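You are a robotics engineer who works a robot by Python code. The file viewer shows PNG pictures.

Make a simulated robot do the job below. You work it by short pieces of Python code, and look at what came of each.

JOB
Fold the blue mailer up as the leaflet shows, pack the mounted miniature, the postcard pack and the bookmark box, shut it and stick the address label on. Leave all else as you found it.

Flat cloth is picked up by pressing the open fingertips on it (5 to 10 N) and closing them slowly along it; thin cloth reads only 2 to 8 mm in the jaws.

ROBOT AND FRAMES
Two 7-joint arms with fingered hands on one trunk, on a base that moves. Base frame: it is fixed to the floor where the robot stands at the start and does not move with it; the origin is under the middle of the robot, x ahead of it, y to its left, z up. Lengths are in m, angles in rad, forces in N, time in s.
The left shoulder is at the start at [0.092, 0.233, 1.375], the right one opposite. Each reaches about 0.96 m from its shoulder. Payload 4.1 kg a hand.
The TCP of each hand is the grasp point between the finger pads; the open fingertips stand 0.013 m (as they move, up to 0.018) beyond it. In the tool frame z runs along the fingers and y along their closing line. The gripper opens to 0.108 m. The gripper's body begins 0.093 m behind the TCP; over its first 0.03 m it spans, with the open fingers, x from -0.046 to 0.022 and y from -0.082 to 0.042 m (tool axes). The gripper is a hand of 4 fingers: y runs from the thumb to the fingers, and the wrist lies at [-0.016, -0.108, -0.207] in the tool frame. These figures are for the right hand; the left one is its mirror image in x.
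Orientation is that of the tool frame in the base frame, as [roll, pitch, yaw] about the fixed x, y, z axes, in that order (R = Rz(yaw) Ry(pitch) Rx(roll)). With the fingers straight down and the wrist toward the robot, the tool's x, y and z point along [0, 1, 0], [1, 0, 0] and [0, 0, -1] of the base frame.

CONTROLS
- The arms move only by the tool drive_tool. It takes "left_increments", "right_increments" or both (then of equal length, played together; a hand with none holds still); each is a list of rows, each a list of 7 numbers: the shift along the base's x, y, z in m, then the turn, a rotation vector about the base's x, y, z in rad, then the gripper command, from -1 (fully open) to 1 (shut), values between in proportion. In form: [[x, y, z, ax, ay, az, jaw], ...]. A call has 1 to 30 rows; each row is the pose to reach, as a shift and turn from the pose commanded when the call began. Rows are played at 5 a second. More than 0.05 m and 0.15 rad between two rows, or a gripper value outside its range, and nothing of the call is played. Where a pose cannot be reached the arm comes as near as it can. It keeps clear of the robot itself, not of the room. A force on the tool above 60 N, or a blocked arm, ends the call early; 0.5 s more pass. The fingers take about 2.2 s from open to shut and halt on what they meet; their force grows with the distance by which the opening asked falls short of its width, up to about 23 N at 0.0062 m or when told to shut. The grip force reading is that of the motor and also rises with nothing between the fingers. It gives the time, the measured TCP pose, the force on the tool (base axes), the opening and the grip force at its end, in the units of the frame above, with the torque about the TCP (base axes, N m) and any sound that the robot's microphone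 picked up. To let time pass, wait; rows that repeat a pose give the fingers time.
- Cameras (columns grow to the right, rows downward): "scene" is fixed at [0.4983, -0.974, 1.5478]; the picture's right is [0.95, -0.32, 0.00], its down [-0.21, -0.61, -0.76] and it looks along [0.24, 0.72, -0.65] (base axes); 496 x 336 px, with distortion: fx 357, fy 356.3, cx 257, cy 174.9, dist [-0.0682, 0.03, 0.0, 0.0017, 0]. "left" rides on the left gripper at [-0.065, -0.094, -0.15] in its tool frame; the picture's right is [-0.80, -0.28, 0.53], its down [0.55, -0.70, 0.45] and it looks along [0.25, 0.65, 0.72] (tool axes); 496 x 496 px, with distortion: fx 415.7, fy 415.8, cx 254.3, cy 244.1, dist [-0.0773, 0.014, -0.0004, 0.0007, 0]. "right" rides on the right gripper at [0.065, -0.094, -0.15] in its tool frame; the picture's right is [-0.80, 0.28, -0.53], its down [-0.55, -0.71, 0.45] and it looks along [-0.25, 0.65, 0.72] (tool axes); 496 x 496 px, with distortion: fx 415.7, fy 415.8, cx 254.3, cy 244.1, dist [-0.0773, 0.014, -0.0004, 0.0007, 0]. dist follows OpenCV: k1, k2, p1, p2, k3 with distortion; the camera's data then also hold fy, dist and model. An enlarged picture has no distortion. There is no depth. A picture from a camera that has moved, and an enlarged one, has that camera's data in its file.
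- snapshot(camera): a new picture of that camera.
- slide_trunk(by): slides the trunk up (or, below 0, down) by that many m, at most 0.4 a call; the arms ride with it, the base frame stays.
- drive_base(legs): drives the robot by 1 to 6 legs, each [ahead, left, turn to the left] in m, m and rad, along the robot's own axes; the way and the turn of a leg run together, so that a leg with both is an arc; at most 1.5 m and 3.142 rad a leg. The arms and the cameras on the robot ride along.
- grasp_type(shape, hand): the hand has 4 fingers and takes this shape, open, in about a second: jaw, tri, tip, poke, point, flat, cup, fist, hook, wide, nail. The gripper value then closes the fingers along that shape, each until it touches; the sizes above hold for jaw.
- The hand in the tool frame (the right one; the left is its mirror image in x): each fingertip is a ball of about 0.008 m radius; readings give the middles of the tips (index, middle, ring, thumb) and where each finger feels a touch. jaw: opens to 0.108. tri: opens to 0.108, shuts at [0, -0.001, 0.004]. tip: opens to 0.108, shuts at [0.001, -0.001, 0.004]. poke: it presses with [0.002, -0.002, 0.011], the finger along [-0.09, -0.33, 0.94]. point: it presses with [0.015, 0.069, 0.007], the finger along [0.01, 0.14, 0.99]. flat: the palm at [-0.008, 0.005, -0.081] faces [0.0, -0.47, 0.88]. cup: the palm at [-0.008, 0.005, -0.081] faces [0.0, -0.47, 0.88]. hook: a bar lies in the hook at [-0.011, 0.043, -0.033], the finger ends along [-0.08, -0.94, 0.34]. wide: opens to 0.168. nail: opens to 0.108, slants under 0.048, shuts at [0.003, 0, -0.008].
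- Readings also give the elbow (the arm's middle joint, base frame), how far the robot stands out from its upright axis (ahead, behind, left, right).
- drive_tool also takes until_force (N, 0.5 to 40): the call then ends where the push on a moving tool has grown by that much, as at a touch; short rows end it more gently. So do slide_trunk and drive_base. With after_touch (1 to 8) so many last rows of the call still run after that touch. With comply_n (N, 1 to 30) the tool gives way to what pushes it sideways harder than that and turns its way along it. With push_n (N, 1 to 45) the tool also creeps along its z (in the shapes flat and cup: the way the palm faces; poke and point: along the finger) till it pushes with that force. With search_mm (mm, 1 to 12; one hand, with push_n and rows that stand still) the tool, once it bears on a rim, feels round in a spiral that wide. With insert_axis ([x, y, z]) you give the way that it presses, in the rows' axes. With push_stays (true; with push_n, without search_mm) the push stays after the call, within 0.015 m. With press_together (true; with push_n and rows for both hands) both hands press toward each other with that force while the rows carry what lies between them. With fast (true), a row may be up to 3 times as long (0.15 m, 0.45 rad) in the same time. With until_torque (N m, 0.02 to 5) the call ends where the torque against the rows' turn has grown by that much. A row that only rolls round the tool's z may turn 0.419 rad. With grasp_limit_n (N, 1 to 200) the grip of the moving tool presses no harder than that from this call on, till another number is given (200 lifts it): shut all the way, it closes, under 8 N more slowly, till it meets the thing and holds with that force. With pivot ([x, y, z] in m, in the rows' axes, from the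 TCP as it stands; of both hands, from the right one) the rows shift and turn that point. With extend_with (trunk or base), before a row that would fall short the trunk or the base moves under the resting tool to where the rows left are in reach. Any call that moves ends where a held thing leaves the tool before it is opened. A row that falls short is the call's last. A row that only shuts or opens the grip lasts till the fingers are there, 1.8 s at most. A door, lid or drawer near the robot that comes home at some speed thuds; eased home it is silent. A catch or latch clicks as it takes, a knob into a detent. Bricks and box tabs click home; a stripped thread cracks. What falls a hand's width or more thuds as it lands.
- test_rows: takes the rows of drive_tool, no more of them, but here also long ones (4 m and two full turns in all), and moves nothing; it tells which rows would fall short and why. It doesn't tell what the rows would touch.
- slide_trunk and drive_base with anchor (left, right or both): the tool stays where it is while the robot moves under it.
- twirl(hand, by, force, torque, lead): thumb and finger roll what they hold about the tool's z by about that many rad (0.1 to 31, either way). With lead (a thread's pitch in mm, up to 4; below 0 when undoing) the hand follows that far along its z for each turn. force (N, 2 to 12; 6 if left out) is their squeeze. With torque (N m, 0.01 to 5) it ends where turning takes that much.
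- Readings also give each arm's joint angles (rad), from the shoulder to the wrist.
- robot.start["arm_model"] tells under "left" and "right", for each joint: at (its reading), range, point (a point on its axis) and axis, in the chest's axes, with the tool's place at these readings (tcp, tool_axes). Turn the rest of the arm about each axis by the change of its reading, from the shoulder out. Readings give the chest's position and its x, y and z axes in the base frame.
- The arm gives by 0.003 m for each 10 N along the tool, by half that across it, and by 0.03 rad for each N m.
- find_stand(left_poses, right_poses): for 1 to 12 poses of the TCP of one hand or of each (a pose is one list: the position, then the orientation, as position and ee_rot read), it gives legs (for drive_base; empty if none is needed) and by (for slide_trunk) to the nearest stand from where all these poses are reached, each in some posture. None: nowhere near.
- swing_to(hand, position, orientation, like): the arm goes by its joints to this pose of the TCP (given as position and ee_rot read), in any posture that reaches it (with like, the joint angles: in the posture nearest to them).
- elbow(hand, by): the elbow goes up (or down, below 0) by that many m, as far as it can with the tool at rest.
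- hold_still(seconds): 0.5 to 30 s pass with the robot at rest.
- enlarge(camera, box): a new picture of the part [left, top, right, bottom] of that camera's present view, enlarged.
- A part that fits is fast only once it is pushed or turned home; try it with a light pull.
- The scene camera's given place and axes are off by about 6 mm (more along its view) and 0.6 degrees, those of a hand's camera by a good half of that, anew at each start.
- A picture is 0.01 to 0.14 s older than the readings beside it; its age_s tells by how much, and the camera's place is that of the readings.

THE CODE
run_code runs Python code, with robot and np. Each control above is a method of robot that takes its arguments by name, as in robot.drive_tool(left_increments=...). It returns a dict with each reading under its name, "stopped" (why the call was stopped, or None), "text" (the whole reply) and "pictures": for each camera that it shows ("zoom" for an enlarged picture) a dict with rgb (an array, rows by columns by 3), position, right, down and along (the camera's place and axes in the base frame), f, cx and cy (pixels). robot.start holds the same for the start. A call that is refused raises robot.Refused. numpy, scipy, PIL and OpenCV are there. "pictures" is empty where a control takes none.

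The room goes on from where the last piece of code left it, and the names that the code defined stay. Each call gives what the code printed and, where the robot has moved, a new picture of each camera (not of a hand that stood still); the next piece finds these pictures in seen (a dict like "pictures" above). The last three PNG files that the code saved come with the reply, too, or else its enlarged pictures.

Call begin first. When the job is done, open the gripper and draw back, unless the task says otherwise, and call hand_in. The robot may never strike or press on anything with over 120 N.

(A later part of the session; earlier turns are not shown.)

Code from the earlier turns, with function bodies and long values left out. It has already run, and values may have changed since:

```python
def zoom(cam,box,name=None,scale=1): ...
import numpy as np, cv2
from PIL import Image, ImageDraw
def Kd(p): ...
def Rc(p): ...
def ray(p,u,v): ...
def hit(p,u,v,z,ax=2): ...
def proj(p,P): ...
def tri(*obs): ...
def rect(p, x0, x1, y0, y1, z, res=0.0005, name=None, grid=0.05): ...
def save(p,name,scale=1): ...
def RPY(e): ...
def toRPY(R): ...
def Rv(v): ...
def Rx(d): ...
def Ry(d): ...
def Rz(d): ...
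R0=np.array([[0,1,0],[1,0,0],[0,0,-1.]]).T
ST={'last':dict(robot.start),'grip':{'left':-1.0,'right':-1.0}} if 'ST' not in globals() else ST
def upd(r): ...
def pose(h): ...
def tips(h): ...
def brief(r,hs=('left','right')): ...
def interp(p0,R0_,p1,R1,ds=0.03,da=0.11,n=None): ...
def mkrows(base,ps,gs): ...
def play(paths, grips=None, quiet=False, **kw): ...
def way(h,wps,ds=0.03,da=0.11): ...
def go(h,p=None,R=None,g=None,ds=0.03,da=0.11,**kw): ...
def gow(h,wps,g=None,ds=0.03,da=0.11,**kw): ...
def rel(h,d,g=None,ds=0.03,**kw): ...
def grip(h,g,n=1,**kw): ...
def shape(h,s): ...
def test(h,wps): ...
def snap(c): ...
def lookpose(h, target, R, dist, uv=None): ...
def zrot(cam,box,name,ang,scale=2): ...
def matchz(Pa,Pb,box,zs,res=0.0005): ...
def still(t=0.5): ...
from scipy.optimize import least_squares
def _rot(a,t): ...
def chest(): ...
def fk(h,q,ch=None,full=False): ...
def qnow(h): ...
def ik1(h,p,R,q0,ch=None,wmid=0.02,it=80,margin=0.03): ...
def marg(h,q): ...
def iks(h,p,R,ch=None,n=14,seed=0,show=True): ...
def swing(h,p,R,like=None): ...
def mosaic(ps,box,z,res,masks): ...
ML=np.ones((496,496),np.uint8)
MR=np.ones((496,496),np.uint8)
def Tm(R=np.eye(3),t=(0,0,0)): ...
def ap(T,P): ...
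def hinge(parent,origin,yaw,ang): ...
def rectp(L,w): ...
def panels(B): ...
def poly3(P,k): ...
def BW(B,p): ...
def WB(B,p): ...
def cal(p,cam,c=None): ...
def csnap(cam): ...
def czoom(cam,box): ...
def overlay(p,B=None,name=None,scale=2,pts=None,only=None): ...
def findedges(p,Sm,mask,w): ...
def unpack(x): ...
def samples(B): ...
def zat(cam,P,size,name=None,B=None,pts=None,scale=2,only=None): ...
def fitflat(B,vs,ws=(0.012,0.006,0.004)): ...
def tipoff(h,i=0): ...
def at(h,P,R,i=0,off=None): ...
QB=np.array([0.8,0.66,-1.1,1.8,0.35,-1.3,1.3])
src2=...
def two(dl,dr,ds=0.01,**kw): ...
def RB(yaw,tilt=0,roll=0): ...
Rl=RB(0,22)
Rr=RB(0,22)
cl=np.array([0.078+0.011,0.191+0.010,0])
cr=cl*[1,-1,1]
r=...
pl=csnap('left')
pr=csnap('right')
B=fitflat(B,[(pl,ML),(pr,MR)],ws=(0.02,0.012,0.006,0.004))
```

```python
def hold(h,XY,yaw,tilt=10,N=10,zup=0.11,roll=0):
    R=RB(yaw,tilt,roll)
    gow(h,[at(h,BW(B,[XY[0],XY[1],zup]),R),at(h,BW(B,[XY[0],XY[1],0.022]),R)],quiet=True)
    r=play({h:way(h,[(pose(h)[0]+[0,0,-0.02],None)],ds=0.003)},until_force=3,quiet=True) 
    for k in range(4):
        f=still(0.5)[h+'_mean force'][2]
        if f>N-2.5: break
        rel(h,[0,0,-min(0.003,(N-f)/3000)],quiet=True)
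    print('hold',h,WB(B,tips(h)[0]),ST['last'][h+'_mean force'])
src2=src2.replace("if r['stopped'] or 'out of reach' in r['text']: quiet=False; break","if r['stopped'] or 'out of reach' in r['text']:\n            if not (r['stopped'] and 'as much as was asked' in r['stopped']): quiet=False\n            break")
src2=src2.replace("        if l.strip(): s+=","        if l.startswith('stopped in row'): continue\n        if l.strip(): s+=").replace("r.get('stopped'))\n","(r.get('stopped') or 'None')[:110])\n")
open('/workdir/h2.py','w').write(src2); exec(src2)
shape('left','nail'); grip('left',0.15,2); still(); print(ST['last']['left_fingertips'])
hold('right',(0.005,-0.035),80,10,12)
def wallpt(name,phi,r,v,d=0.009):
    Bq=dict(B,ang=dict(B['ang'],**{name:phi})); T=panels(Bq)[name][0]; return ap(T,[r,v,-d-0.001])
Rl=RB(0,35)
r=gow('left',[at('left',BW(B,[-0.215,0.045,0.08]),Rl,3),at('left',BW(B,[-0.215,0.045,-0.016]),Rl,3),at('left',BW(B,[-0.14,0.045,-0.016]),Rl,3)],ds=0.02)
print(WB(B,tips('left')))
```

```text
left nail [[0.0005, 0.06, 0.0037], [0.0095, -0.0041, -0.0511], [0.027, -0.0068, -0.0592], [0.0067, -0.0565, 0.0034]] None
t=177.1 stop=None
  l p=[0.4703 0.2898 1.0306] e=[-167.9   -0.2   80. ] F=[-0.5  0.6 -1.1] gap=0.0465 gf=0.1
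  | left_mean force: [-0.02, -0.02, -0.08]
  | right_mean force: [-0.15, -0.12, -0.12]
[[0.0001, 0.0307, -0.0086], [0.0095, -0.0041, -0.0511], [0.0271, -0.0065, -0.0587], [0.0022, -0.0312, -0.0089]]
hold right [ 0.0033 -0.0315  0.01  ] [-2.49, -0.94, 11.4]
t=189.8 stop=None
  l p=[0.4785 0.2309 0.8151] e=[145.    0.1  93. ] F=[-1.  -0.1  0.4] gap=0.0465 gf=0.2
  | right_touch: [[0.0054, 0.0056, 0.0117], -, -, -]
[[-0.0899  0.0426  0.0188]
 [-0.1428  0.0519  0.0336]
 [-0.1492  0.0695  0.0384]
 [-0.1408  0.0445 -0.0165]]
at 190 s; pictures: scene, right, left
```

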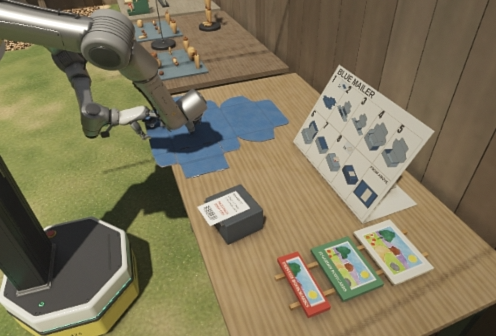

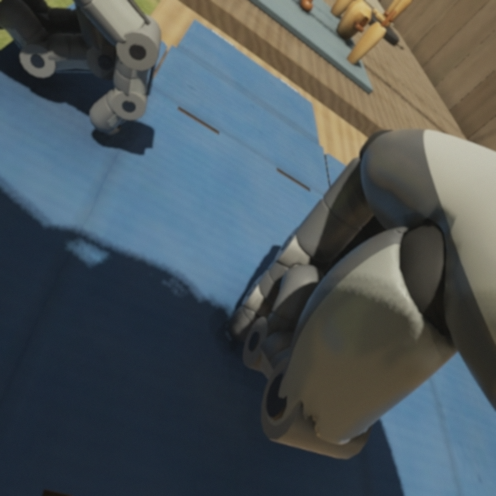

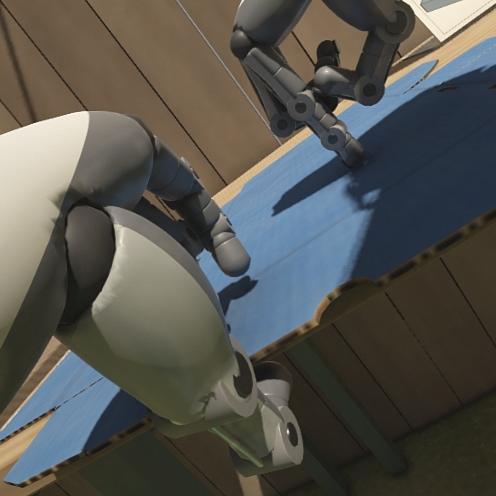

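```python
def sweep(h,name,phis,r_,v,R,i=3,d=0.009,off=None,**kw):
    off=tipoff(h,i) if off is None else off
    Rs=R if isinstance(R,list) else [R]*len(phis)
    return play({h:[at(h,wallpt(name,f,r_,v,d),Rk,off=off) for f,Rk in zip(phis,Rs)]},quiet=True,**kw)
def rep(h,tag=''):
    r=still(0.8); print(tag,h,'F',np.array(r[h+'_mean force'])@Rz(B['yaw']),'touch',r.get(h+'_touch'))
    return r
for a,b in ((0,15),(15,35),(35,60)):
    sweep('left','front',np.arange(a,b+1,5),0.061,-0.045,Rl); rep('left',b)
B['ang']['front']=60
z=zat('scene',BW(B,[-0.05,0,0.03]),130,'a.png',B=B,scale=1.5)
```

```text
15 left F [-0.214   0.5214 -3.48  ] touch [None, None, None, [0.0026, -0.0268, -0.0132]]
35 left F [-0.3011 -0.0149 -5.28  ] touch [None, None, None, [0.0021, -0.0258, -0.0121]]
60 left F [-2.3795  1.2613 -3.97  ] touch [None, None, None, [0.0008, -0.0238, -0.0086]]
at 197 s; pictures: scene, left, a.png
```

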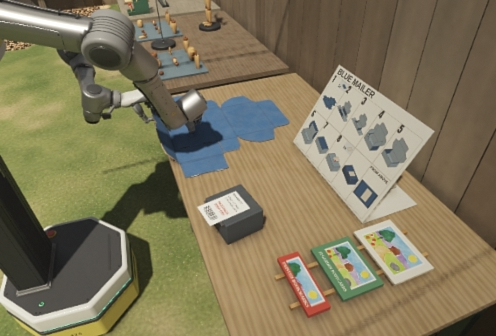

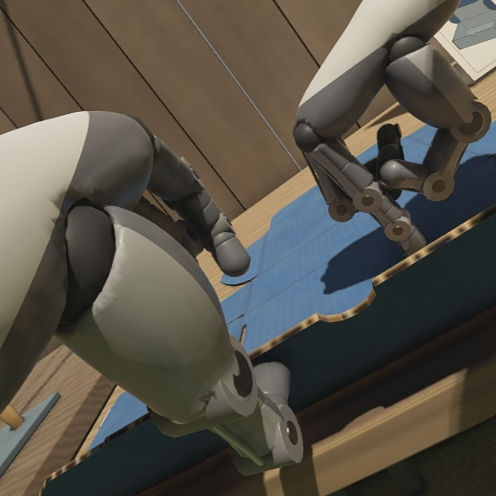

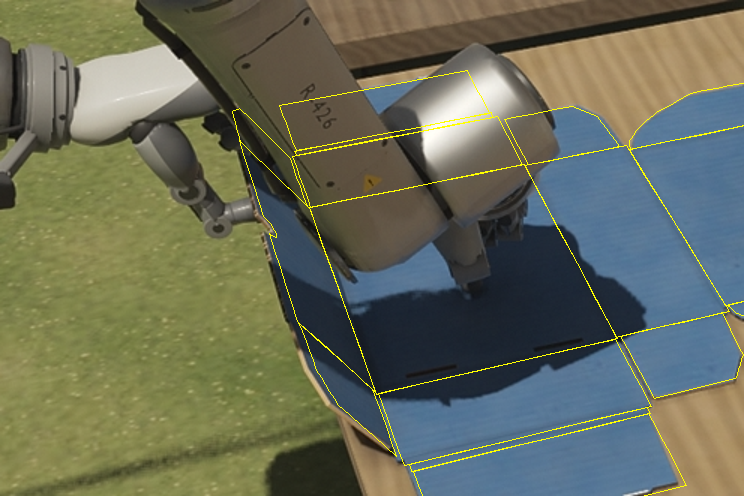

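```python
print(ST['last']['right_mean force'])
r=rel('right',[0,0,-0.0015],quiet=True)
for a,b in ((60,80),(80,100)):
    sweep('left','front',np.arange(a,b+1,5),0.061,-0.045,Rl); r=rep('left',b); print(r['right_mean force'])
B['ang']['front']=100
z=zat('scene',BW(B,[-0.05,0,0.03]),130,'a.png',B=B,scale=1.5)
for a,b in ((100,85),(85,70),(70,55),(55,40)):
    sweep('left','front',np.arange(a,b-1,-5),0.061,-0.045,Rl); r=rep('left',b)
    if r.get('left_touch') is None: break
B['ang']['front']=b
z=zat('scene',BW(B,[-0.05,0,0.03]),130,'b.png',B=B,scale=1.5)
```

```text
[1.01, 0.35, 10.89]
80 left F [-2.9715  0.6403 -2.79  ] touch [None, None, None, [0.0023, -0.0252, -0.0055]]
[0.92, -1.42, 12.69]
100 left F [-3.4443 -0.1969 -0.73  ] touch [None, None, None, [0.0066, -0.025, 0.0]]
[1.46, -1.1, 11.86]
85 left F [-1.7746  0.3497  0.33  ] touch [None, None, None, [0.0019, -0.0234, -0.0039]]
70 left F [-0.1423  0.1574 -0.31  ] touch None
at 206 s; pictures: scene, left, a.png, b.png
```

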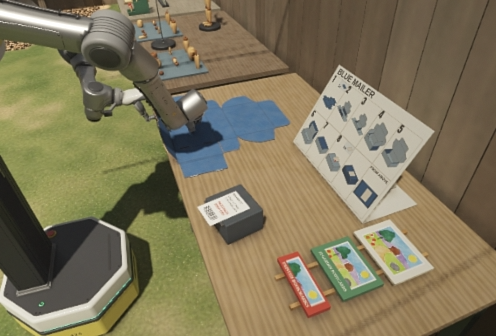

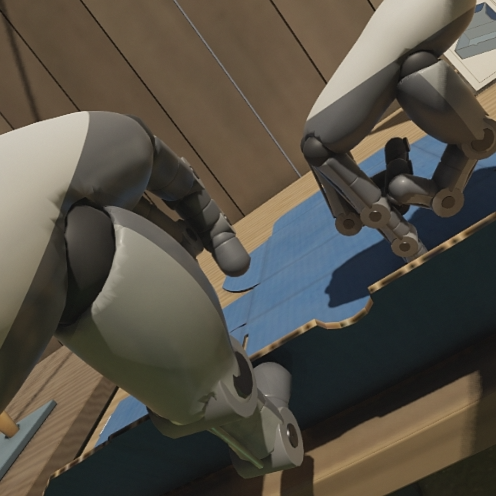

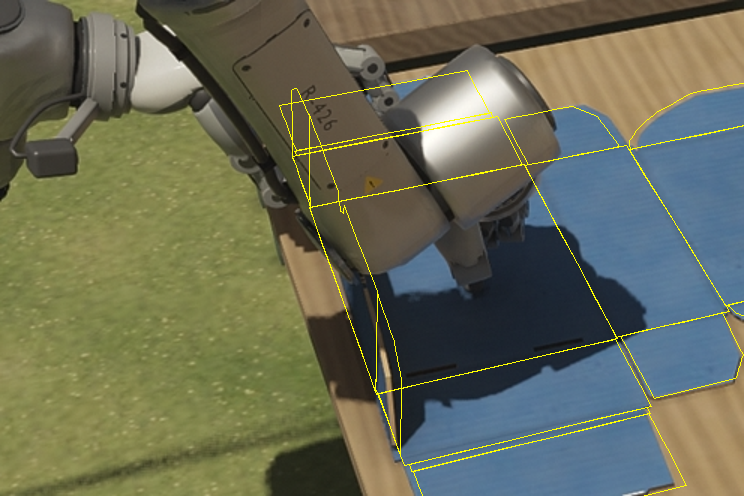

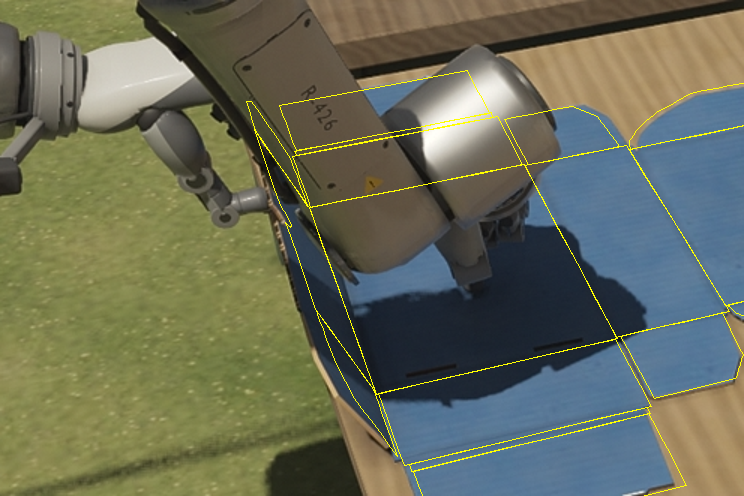

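```python
src5 = r'''
from scipy.ndimage import map_coordinates
from matplotlib.path import Path as _Path
'''
try:
    import matplotlib; print('mpl ok')
except Exception as e: print(e)
src5 = r'''
from scipy.ndimage import map_coordinates
FREE={'front':[1,6],'tuck':[0,1,2,3,4,5,6],'rollL':[0,1,2],'rollR':[0,1,2],'sideL':[0,2],'sideR':[0,2],'wingL':[2,3,4,5],'wingR':[2,3,4,5],'ebL':[0,1,2,3],'ebR':[0,1,2,3],'efL':[0,1,2,3],'efR':[0,1,2,3],
      'floor':[0,1,2,3],'back':[0,1,2],'lid':[0,1,2],'stripL':[1,3],'stripR':[1,3]}
FREE['front']=[0,1,6,7]
def _loc():
    P=panels({'x':0,'y':0,'yaw':0,'ang':{}}); out={}
    for k,es in FREE.items():
        Q=np.array(P[k][1],float); c=Q.mean(0); o=[]
        for e in es:
            a,b=Q[e],Q[(e+1)%len(Q)]; L=np.linalg.norm(b-a); t=(b-a)/L; n=np.array([t[1],-t[0]]); n*=np.sign(n@(a-c))
            m=max(1,int(L/0.008))
            for s in (np.arange(m)+0.5)/m: o.append([*(a+(b-a)*s),0,*n,0,*t,0])
        out[k]=np.array(o)
    return out
LOC=_loc()
def samp3(B):
    P=panels(B); X=[];N=[];Tt=[];nm=[]
    for k,L in LOC.items():
        T=P[k][0]; X.append(ap(T,L[:,:3]+[0,0,-0.0005])); N.append(L[:,3:6]@T[:3,:3].T); Tt.append(L[:,6:9]@T[:3,:3].T); nm+=[k]*len(L)
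    return np.vstack(X),np.vstack(N),np.vstack(Tt),np.array(nm)
def hidden(B,o,X,nm):
    P=panels(B); hid=np.zeros(len(X),bool)
    for k,(T,pl) in P.items():
        ol=(o-T[:3,3])@T[:3,:3]; Xl=(X-T[:3,3])@T[:3,:3]
        with np.errstate(all='ignore'): t=ol[2]/(ol[2]-Xl[:,2])
        H=ol[:2]+(Xl[:,:2]-ol[:2])*t[:,None]; dist=np.linalg.norm(X-o,axis=1)
        cand=np.where((t>0)&((1-t)*dist>0.006)&(nm!=k))[0]; c=np.array(pl,np.float32)*1000
        for i in cand:
            if cv2.pointPolygonTest(c,(float(H[i,0]*1000),float(H[i,1]*1000)),True)>-1.5: hid[i]=True
    return hid
def edges3(p,B,w,mask=None):
    X,N,Tt,nm=samp3(B); o=np.array(p['position']); hid=hidden(B,o,X,nm)
    rgb=cv2.GaussianBlur(p['rgb'].astype(np.float32),(0,0),0.6); bl=(rgb[...,2]-rgb[...,0])/(rgb[...,2]+rgb[...,0]+12)
    uv=proj(p,X); tt=proj(p,X+Tt*0.002)-uv; nn=proj(p,X+N*0.002)-uv; out=[]
    for i in np.where(~hid)[0]:
        if uv[i].min()<0: continue
        t=tt[i]/(np.linalg.norm(tt[i])+1e-9); n=np.array([t[1],-t[0]]); s=n@nn[i]; n*=np.sign(s)
        sc=p['f']/np.linalg.norm(X[i]-o)
        if abs(s)<0.002*sc*0.12 or np.linalg.norm(tt[i])<0.002*sc*0.25: continue
        ds=np.arange(-w*sc,w*sc,0.5); L=uv[i]+ds[:,None]*n
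        if len(ds)<5 or L.min()<1 or L[:,0].max()>bl.shape[1]-2 or L[:,1].max()>bl.shape[0]-2: continue
        v=map_coordinates(bl,L.T[::-1],order=1); best=None; kk=max(3,int(0.003*sc*2))
        for j in np.where((v[:-1]>0.05)&(v[1:]<=0.05))[0]:
            if v[max(0,j-kk):j+1].max()>0.17 and v[j+1:j+1+kk].min()<-0.13:
                if mask is not None and not mask[int(L[j,1]),int(L[j,0])]: continue
                d=ds[j]+0.5*(v[j]-0.05)/(v[j]-v[j+1])
                if best is None or abs(d)<abs(best): best=d
        if best is not None: out.append((i,*(uv[i]+best*n),*n,sc))
    return np.array(out).reshape(-1,6),nm
def fit3(B,ps,keys,ws=(0.012,0.007,0.004),pose_free=True,extra=None):
    base=['x','y','yaw'] if pose_free else []
    def mk(x):
        Bq=dict(B,ang=dict(B['ang']))
        for k,v in zip(base+list(keys),x):
            if k in('x','y','yaw','z'): Bq[k]=float(v)
            else: Bq['ang'][k]=float(v)
        return Bq
    x0=np.array([B[k] for k in base]+[B['ang'].get(k,0.) for k in keys],float); x=x0.copy()
    sig=np.array([0.02,0.02,6.][:len(base)]+[25.]*len(keys))
    for w in ws:
        ob=[edges3(p,mk(x),w) for p in ps]; nm=ob[0][1]
        def f(x):
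            X=samp3(mk(x))[0]; o=[(x-x0)/sig]
            for p,(e,_) in zip(ps,ob):
                if len(e): o.append(((proj(p,X[e[:,0].astype(int)])-e[:,1:3])*e[:,3:5]).sum(1)/e[:,5]/0.001)
            return np.concatenate(o)
        s=least_squares(f,x,loss='cauchy',f_scale=max(1.0,w*200),x_scale=sig/20,max_nfev=25); x=s.x
    cov=np.linalg.inv(s.jac.T@s.jac); Bq=mk(x)
    print('fit',' '.join('%s=%.*f(%.*f)'%(k,4 if k in('x','y') else 1,v,4 if k in('x','y') else 1,e) for k,v,e in zip(base+list(keys),x,np.sqrt(np.diag(cov)))),'n',[len(o[0]) for o in ob],'med %.1fmm'%np.median(np.abs(s.fun)))
    return Bq
def scz(P=None,size=170):
    return zat('scene',BW(B,[0.04,0,0.05]) if P is None else P,size)
def views3(size=170): return [csnap('left'),csnap('right'),scz(None,size)]
def show3(vs,Bq,name='a.png',scale=1.25,pts=None):
    ims=[overlay(p,Bq,None,scale,pts) for p in vs]; W=sum(i.width for i in ims); H=max(i.height for i in ims)
    I=Image.new('RGB',(W,H)); x=0
    for i in ims: I.paste(i,(x,0)); x+=i.width
    I.save(name)
'''
open('/workdir/h5.py','w').write(src5); exec(src5)
import time; t0=time.time()
vs=views3()
B=fit3(B,vs,['front']); print(time.time()-t0)
show3(vs,B)
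```

```text
No module named 'matplotlib'
fit x=0.5927(0.0003) y=0.1986(0.0005) yaw=1.2(0.1) front=65.6(0.4) n [30, 6, 106] med 1.0mm
2.5580577850341797
at 206 s; pictures: a.png
```

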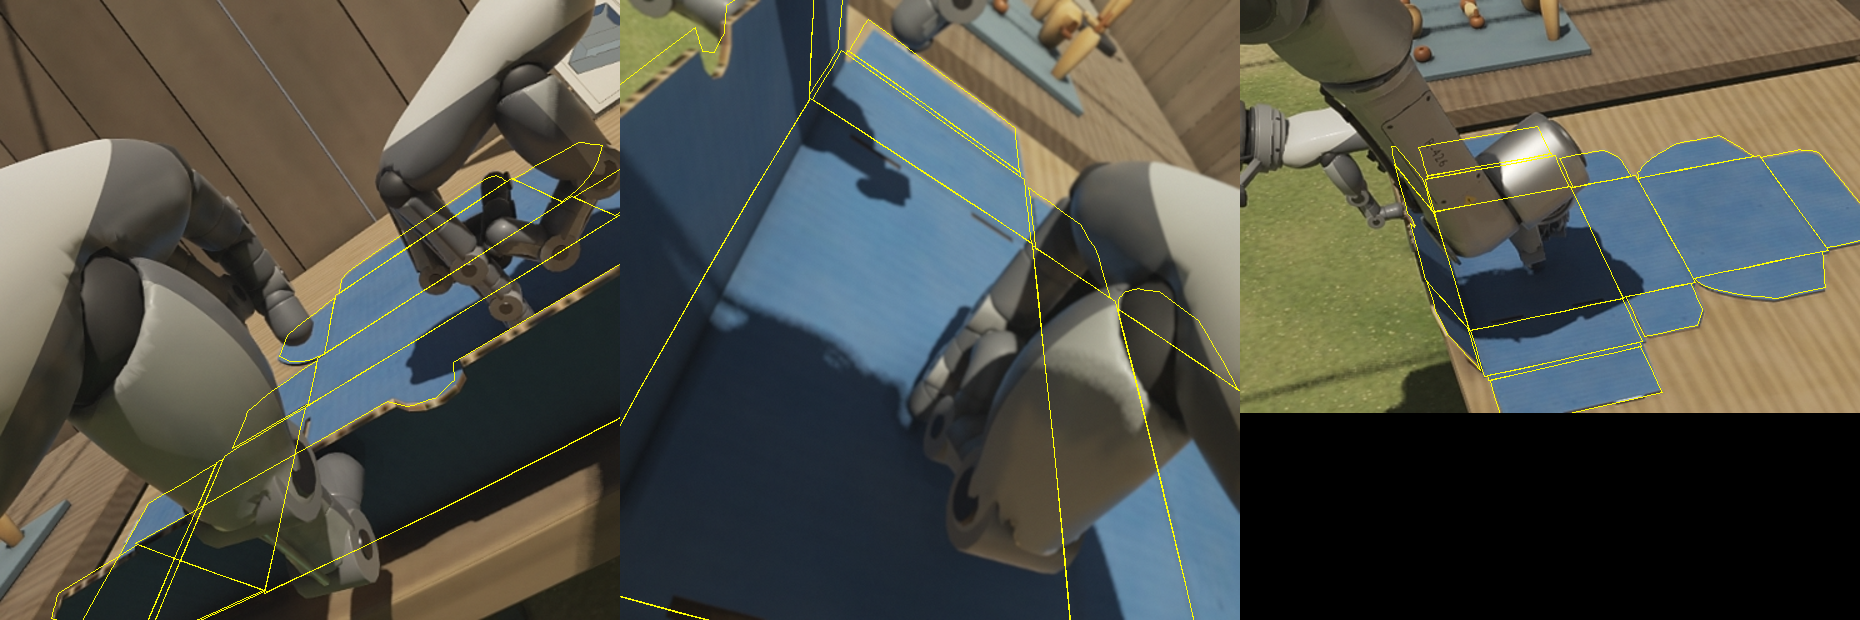

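```python
sweep('left','front',np.r_[np.arange(70,119,5),119],0.061,-0.045,Rl); r=rep('left',119); print(r['right_mean force'])
B['ang']['front']=119; vs=views3(); fit3(B,vs[::2],['front'])
sweep('left','front',np.arange(115,69,-5),0.061,-0.045,Rl); r=rep('left')
B['ang']['front']=88; vs=views3(); B=fit3(B,vs[::2],['front']); show3(vs,B)
```

```text
119 left F [-3.6096  0.5528  0.23  ] touch [None, None, None, [-0.0038, -0.0265, 0.0002]]
[1.2, -1.14, 11.37]
fit x=0.5908(0.0003) y=0.1973(0.0006) yaw=1.7(0.1) front=115.1(0.7) n [55, 96] med 0.6mm
 left F [ 0.1879 -0.1038 -0.3   ] touch None
fit x=0.5902(0.0003) y=0.1941(0.0006) yaw=1.8(0.1) front=82.7(0.4) n [46, 77] med 0.5mm
at 213 s; pictures: scene, left, a.png
```

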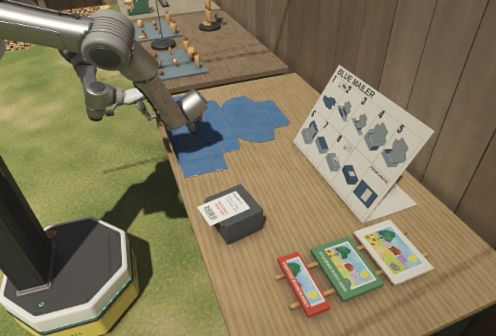

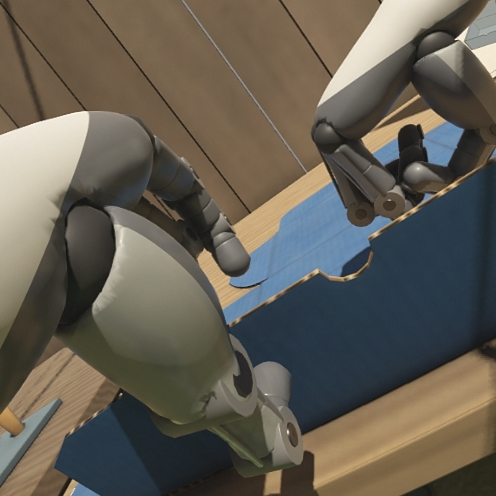

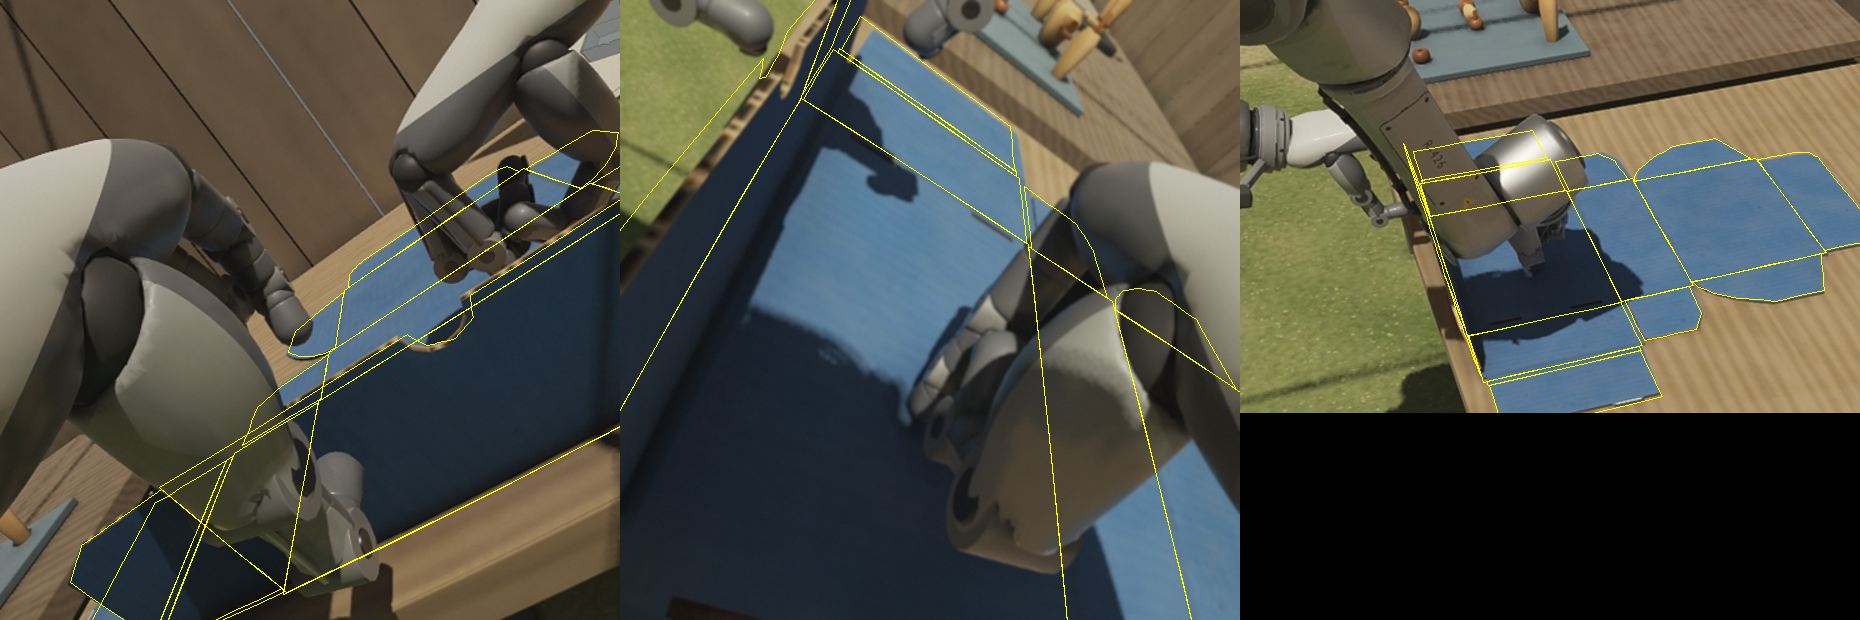

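```python
sweep('left','front',np.r_[np.arange(75,121,5),124],0.061,-0.045,Rl); r=rep('left',124)
sweep('left','front',np.arange(118,69,-6),0.061,-0.045,Rl)
rel('left',[-0.02,0,0.07],quiet=True); rel('right',[0,0,0.12],ds=0.02,quiet=True)
def lookposes():
    return {'left':way('left',[(BW(B,[-0.09,0.13,0.21]),RB(-15,-12))]),'right':way('right',[(BW(B,[-0.08,-0.17,0.20]),RB(18,-12))])}
play(lookposes(),quiet=True); still()
vs=views3(); B=fit3(B,vs,['front']); show3(vs,B)
```

```text
124 left F [-3.3652  1.4858  0.6   ] touch [None, None, None, [-0.0033, -0.028, 0.0008]]
fit x=0.5948(0.0002) y=0.1986(0.0004) yaw=0.8(0.1) front=84.5(0.3) n [63, 26, 64] med 0.7mm
at 226 s; pictures: scene, right, left, a.png
```

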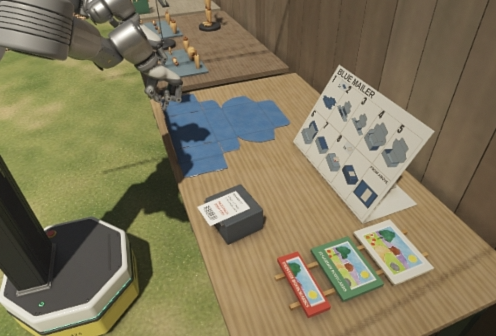

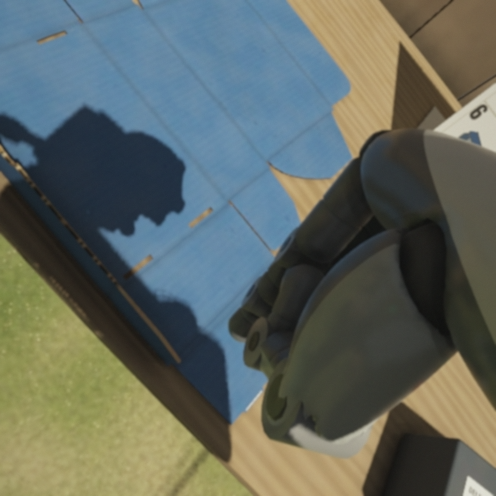

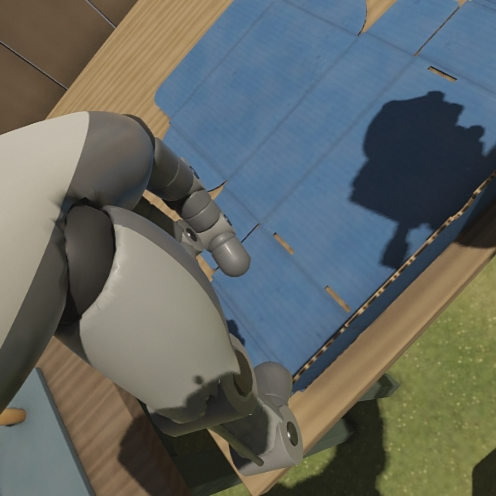

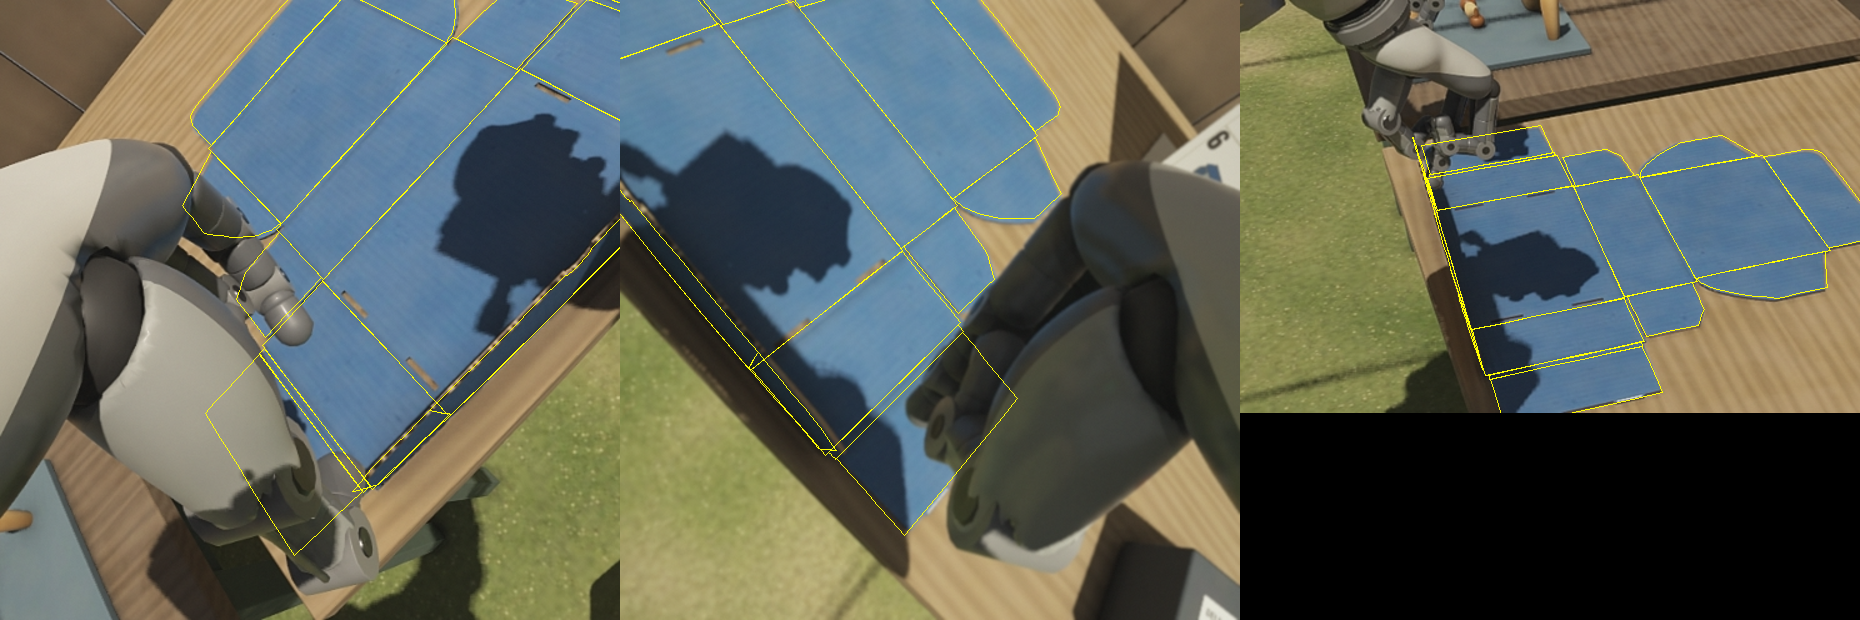

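```python
shape('left','jaw'); shape('right','hook'); r=still(0.8); print(r['right_fingertips'])
def gcmd(gap): return float(np.clip(1-2*gap/0.108,-1,1))
Rl=RB(0,5)
G=wallpt('front',B['ang']['front'],0.047,0.0,d=0)
r=gow('left',[(G+[0,0,0.07],Rl)],g=gcmd(0.04),quiet=True)
r=go('left',G,Rl,ds=0.015,quiet=True)
r=grip('left',1.0,2,grasp_limit_n=12)
```

```text
left jaw [[-0.0088, 0.0604, 0.0044], [0.0104, 0.0579, 0.0055], [0.0285, 0.0559, 0.002], [0.0074, -0.0594, 0.0012]] None
right hook [[0.0077, 0.0534, -0.0123], [-0.0109, 0.0413, -0.0116], [-0.0311, 0.0373, -0.0139], [0.0131, 0.0486, -0.0257]] None
[[0.0091, 0.0522, -0.0136], [-0.0114, 0.0401, -0.0107], [-0.0308, 0.0336, -0.0167], [0.0124, 0.045, -0.0227]]
t=235.7 stop=None
  l p=[0.5088 0.1977 0.8689] e=[174.7   0.2  90.5] F=[0.7 0.3 0.2] gap=0.0032 gf=12.6
  | left_mean force: [0.16, -0.02, 0.06]
  | left_touch: [[-0.0094, 0.0014, 0.0055], [0.0104, 0.0002, 0.0022], [0.0286, 0.0001, 0.0006], [-0.0012, -0.0037, 0.0024]]
  | right_mean force: [0.12, 0.14, -0.02]
at 236 s; pictures: scene, right, left
```

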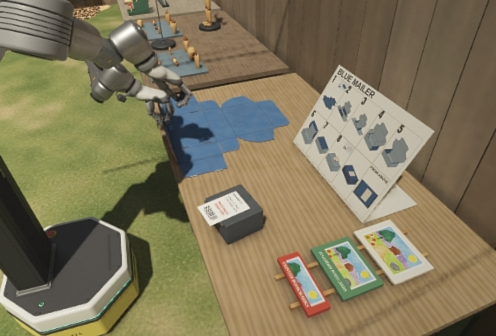

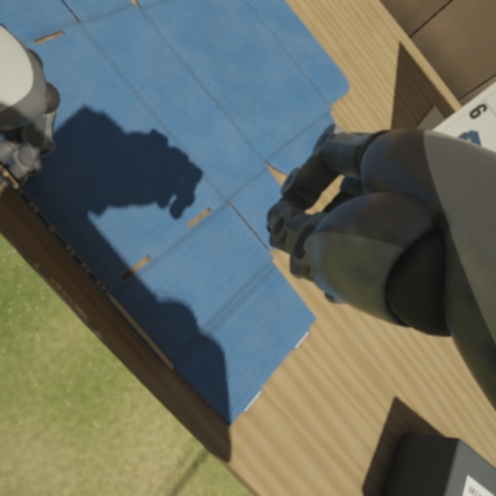

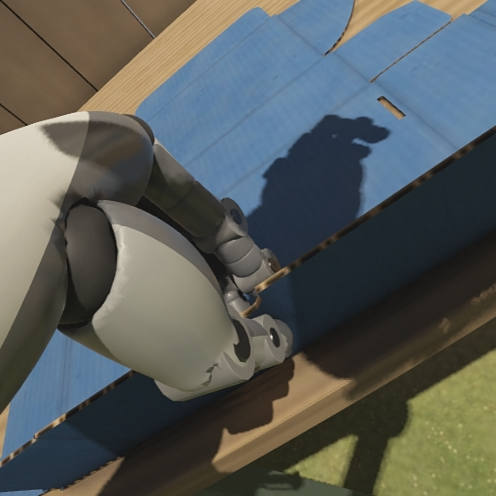

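```python
shape('right','jaw')
p,R=pose('left')
r=go('left',p+[-0.068,0,0.001],Rz(2.0)@R,ds=0.012)
grip('left',gcmd(0.04),2)
rel('left',[0,0,0.07],quiet=True); shape('left','poke')
B['x']-=0.068; B['yaw']=2.7
play(lookposes(),quiet=True); still()
vs=views3(); B=fit3(B,vs,['front']); show3(vs,B)
```

```text
right jaw [[0.009, 0.0594, 0.004], [-0.0102, 0.0573, 0.0047], [-0.0277, 0.0601, -0.0002], [-0.0069, -0.057, 0.0024]] None
t=238.3 stop=None
  l p=[0.4432 0.1978 0.872 ] e=[174.5   0.1  92.8] F=[-1.3  0.  -0.3] gap=0.0017 gf=11.8
  | left_touch: [[-0.0094, -0.0004, 0.0043], [0.0095, -0.0004, 0.0031], [0.0272, -0.0013, 0.0013], [-0.0011, -0.0032, 0.002]]
t=240.2 stop=None
  l p=[0.4414 0.1972 0.871 ] e=[174.6   0.1  92.8] F=[ 1.1 -0.4 -0.3] gap=0.0394 gf=0.0
  | left_mean force: [0.01, -0.23, -0.03]
  | right_mean force: [-0.07, 0.16, -0.15]
left poke [[-0.0019, 0.0048, 0.0054], [0.009, -0.0048, -0.0486], [0.0268, -0.0078, -0.0533], [-0.0064, -0.0013, -0.0402]] None
fit x=0.5232(0.0003) y=0.2043(0.0004) yaw=3.5(0.1) front=-590.6(16.8) n [21, 12, 73] med 0.8mm
at 246 s; pictures: scene, right, left, a.png
```

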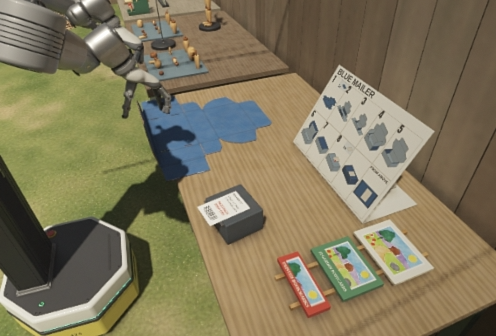

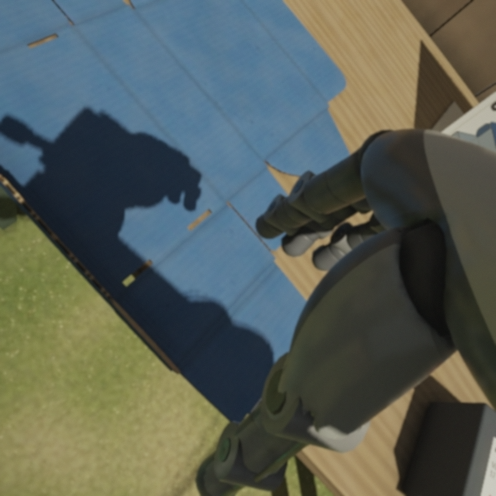

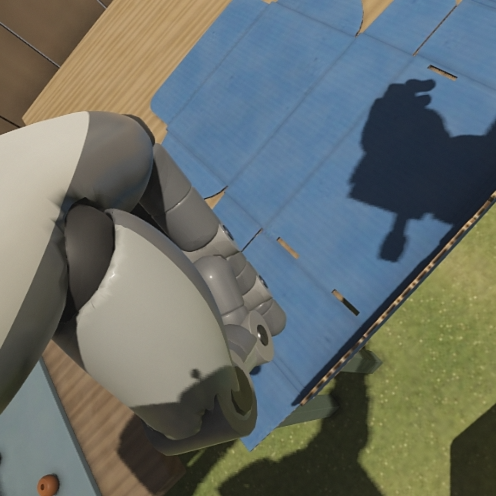

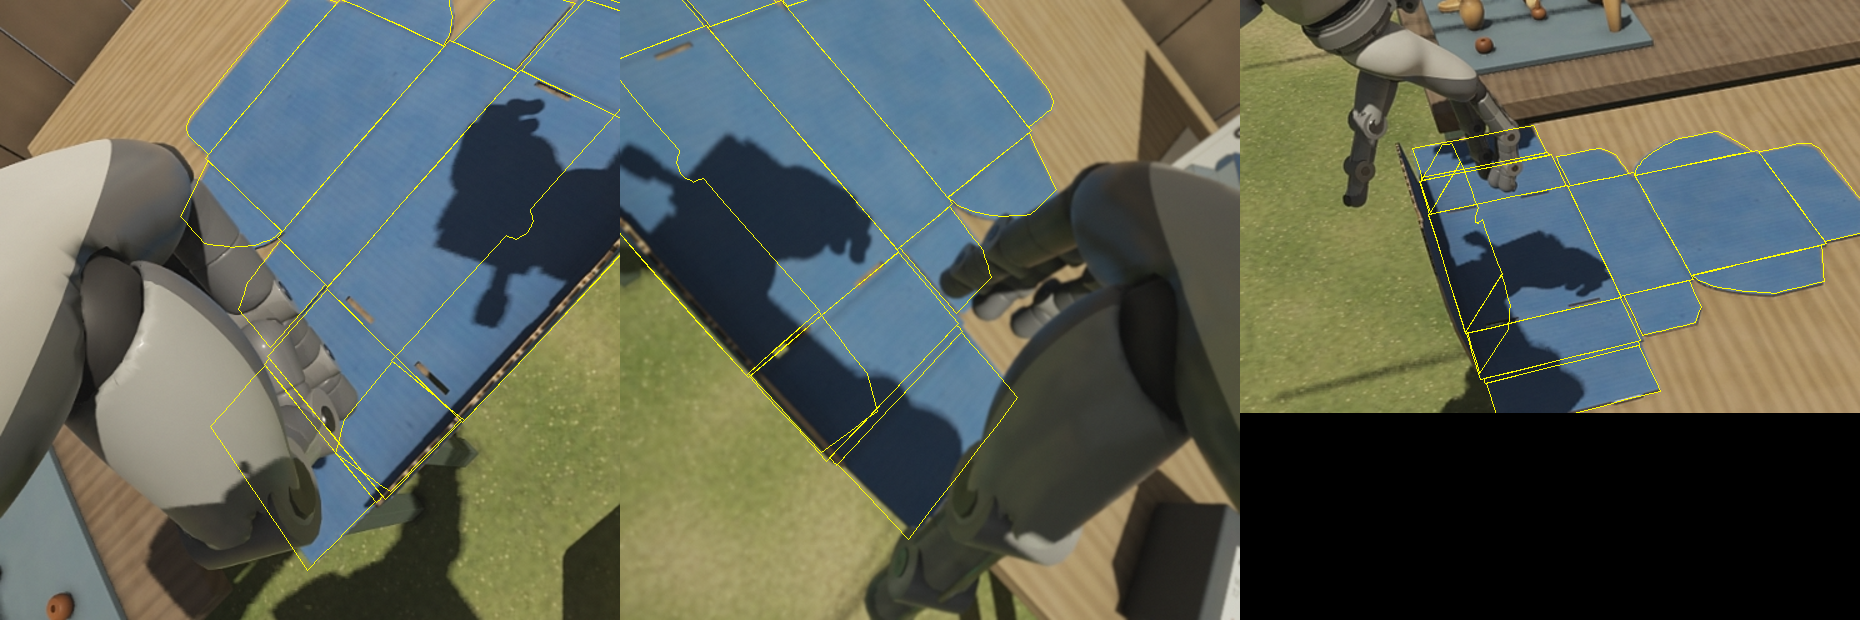

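```python
src5=src5.replace("s=least_squares(f,x,loss='cauchy',f_scale=max(1.0,w*200),x_scale=sig/20,max_nfev=25); x=s.x","s=least_squares(lambda d:f(x+d*sig/20),np.zeros(len(x)),bounds=(-12,12),loss='cauchy',f_scale=max(1.0,w*200),max_nfev=25,diff_step=None); x=x+s.x*sig/20")
src5=src5.replace("np.sqrt(np.diag(cov))","np.sqrt(np.diag(cov))*sig/20")
open('/workdir/h5.py','w').write(src5); exec(src5)
B['ang']['front']=82
for v in vs: fit3(B,[v],['front'])
B=fit3(B,vs,['front'])
def chfor(bx,by,bh,dz=0):
    c,C=chest(); x,y,h=ST['last']['robot x, y, heading']; Z=Rz(bh-np.degrees(h))
    return (Z@(c-[x,y,0])+[bx,by,dz],Z@C)
def feas(h,poses,ch,q0=None):
    q=QB if q0 is None else q0; out=[]
    for p,R in poses:
        q,e=ik1(h,np.array(p),R,q,ch,wmid=0.05,it=70); m=marg(h,q); out.append('%.2f/j%d'%(m.min(),m.argmin()+1) if e<0.003 else '--')
    return out
FO=np.array([0,0.061,0.004])
def tuckpose(g,tilt,Y=0.0,rad=0.275): return at('right',BW(B,[0.079+rad*np.cos(np.radians(g)),Y,0.002+rad*np.sin(np.radians(g))]),RB(0,tilt),off=FO)
PR=[at('right',BW(B,[0.42,0,0.03]),RB(0,-40),off=FO),tuckpose(5,-45),tuckpose(30,-40),tuckpose(60,-25),tuckpose(90,-5)]
PL=[at('left',BW(B,[-0.06,0.18,0.0]),RB(-60,10)),at('left',BW(B,[0.03,0.18,0.0]),RB(-60,10))]
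for st in [(0.08,0.22,30,0),(0.10,0.25,25,-0.05),(0.12,0.3,15,-0.05),(0.15,0.3,0,-0.08),(0.1,0.2,35,-0.05)]:
    ch=chfor(*st); print(st,feas('right',PR,ch),feas('left',PL,ch))
```

```text
fit x=0.5344(0.0005) y=0.1947(0.0007) yaw=5.4(0.2) front=81.7(1.7) n [34] med 0.7mm
fit x=0.5329(0.0005) y=0.2093(0.0006) yaw=2.1(0.2) front=82.0(25.0) n [28] med 0.7mm
fit x=0.5195(0.0003) y=0.1995(0.0007) yaw=4.4(0.1) front=82.0(25.0) n [64] med 0.4mm
fit x=0.5199(0.0003) y=0.2001(0.0006) yaw=4.3(0.1) front=97.3(2.2) n [14, 6, 74] med 0.6mm
(0.08, 0.22, 30, 0) ['--', '--', '--', '--', '--'] ['0.61/j4', '0.82/j4']
(0.1, 0.25, 25, -0.05) ['0.66/j6', '0.69/j6', '0.70/j6', '0.19/j4', '--'] ['0.40/j4', '0.59/j4']
(0.12, 0.3, 15, -0.05) ['0.65/j6', '0.67/j6', '0.69/j6', '0.22/j4', '--'] ['0.33/j4', '0.48/j4']
(0.15, 0.3, 0, -0.08) ['--', '0.61/j6', '0.66/j6', '0.33/j4', '--'] ['0.15/j4', '0.27/j4']
(0.1, 0.2, 35, -0.05) ['0.70/j6', '0.73/j6', '0.72/j6', '0.13/j4', '--'] ['0.47/j4', '0.70/j4']
at 246 s; pictures: none, as the robot has not moved
```

```python
src5=src5.replace("    return out\nLOC=_loc()","""    o=[]
    for sy in (1,-1):
        for sx in (1,-1):
            for x_ in (0.031,0.038,0.046,0.053):
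                o+=[[sx*x_,sy*0.1138,0.0005,0,sy,0,1,0,0],[sx*x_,sy*0.1182,0.0005,0,-sy,0,1,0,0]]
            for k_ in range(2): o+=[[sx*0.026,sy*0.116,0.0005,sx,0,0,0,1,0],[sx*0.058,sy*0.116,0.0005,-sx,0,0,0,1,0]]
    out['floor']=np.vstack([out['floor'],o])
    return out
LOC=_loc()""")
open('/workdir/h5.py','w').write(src5); exec(src5)
B.update(x=0.527,y=0.198,yaw=3.2); B['ang']={'front':82}
B=fit3(B,vs,['front','back','lid'])
show3(vs,B)
```

```text
fit x=0.5215(0.0003) y=0.2014(0.0003) yaw=4.1(0.1) front=90.4(1.3) back=1.6(0.3) lid=-2.9(0.5) n [41, 25, 82] med 0.6mm
at 246 s; pictures: a.png
```

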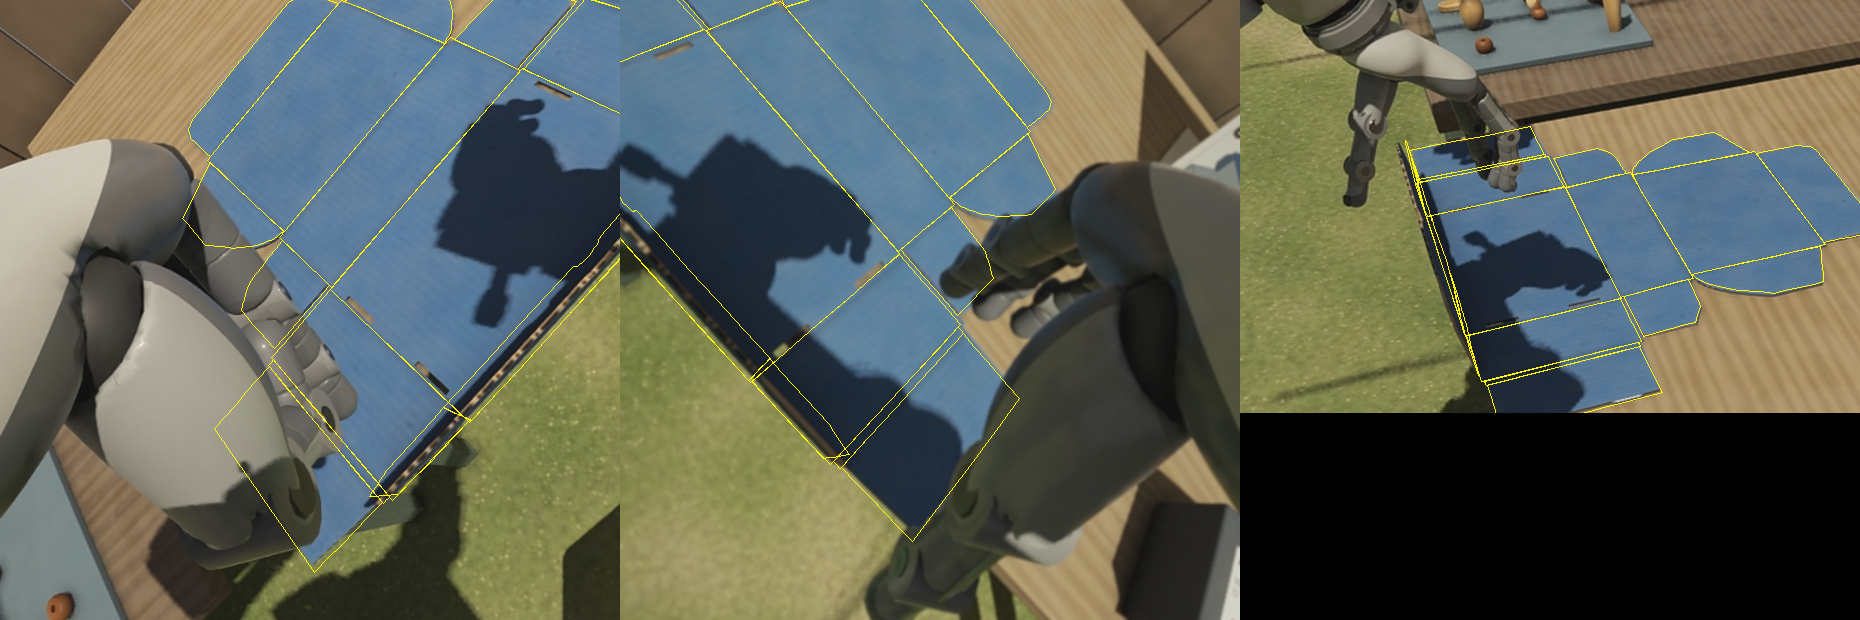

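```python
B['ang']={'front':83}
def base_to(x,y,hd,**kw):
    x0,y0,h0=ST['last']['robot x, y, heading']; dh=np.radians(hd)-h0
    d=Rz(-np.degrees(h0))@np.array([x-x0,y-y0,0]); legs=[[float(d[0]),float(d[1]),0.0]]
    if abs(dh)>0.01: legs.append([0.0,0.0,float(dh)])
    r=upd(robot.drive_base(legs=legs,**kw)); print('base',r['robot x, y, heading'],r['stopped']); return r
def trunk(by,**kw):
    r=upd(robot.slide_trunk(by=by,**kw)); print('chest',r['chest position'],r['stopped']); return r
play({'left':way('left',[at('left',BW(B,[0.0,0.18,0.13]),RB(-50,10))]),'right':way('right',[([0.74,0.08,1.0],RB(5,-20))])},quiet=True)
base_to(0.09,0.25,25,anchor='both'); trunk(-0.05,anchor='both')
brief(ST['last']); print(qnow('left'),qnow('right'))
```

```text
base [0.0942, 0.2493, 0.439] None
chest [0.0949, 0.2494, 1.3071] None
t=257.6 stop=None
  l p=[0.5109 0.3812 0.9523] e=[170.4  -0.1  44.3] F=[0.4 0.6 0.3] gap=0.0001 gf=0.1
  r p=[0.74   0.0797 0.9978] e=[-160.2   -0.1   99.4] F=[ 0.  -0.9  0.6] gap=0.1040 gf=0.0
[ 0.707  0.63  -1.22   2.283  0.545 -1.007  0.461] [ 1.328  1.6   -1.792  2.175  1.107 -0.897  1.323]
at 258 s; pictures: scene, right, left
```

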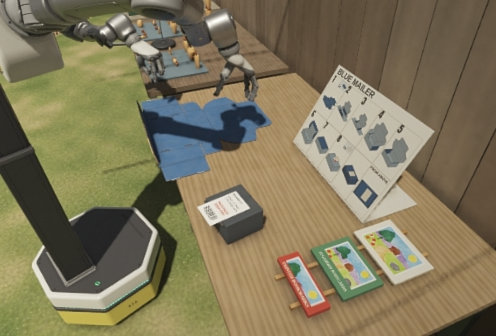

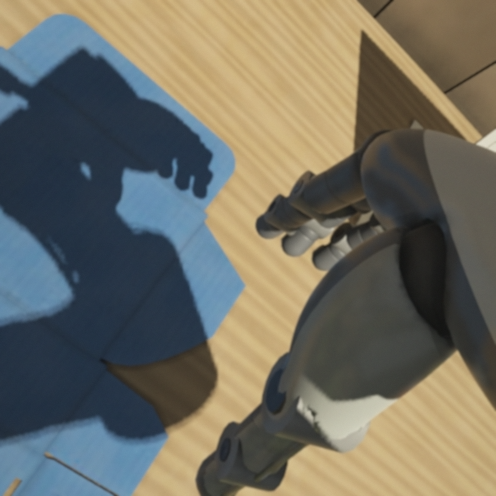

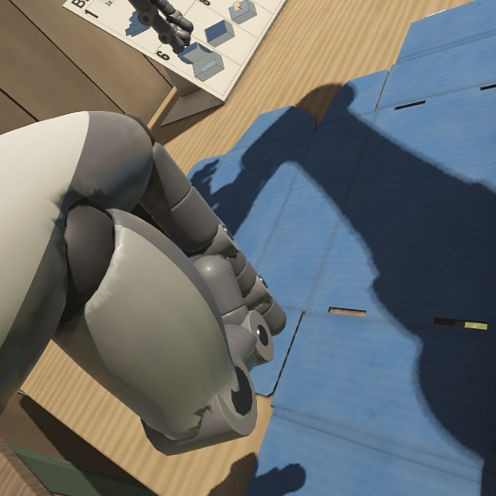

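```python
Rr=RB(0,-45)
gow('right',[at('right',BW(B,[0.405,0.0,0.10]),RB(0,-40),off=FO),at('right',BW(B,[0.400,0.0,0.016]),Rr,off=FO)],quiet=True)
print(WB(B,tips('right')))
Rl=RB(-45,10)
gow('left',[at('left',BW(B,[-0.03,0.225,0.12]),Rl),at('left',BW(B,[-0.060,0.228,0.03]),Rl),at('left',BW(B,[-0.060,0.228,0.012]),Rl)],quiet=True)
rel('left',[0,0,-0.008],ds=0.002,quiet=True); rep('left'); print(WB(B,tips('left')[0]))
z=zat('scene',BW(B,[0.2,0,0.03]),150,'a.png',B=B,scale=1.6)
```

```text
[[ 0.4014  0.0106  0.0158]
 [ 0.4017 -0.0067  0.0143]
 [ 0.4059 -0.0254  0.017 ]
 [ 0.3163 -0.0052  0.1036]]
 left F [-1.5854  0.6842  3.45  ] touch [[-0.003, 0.0028, 0.0116], None, None, None]
[-0.0629  0.2293  0.0046]
at 264 s; pictures: scene, right, left, a.png
```

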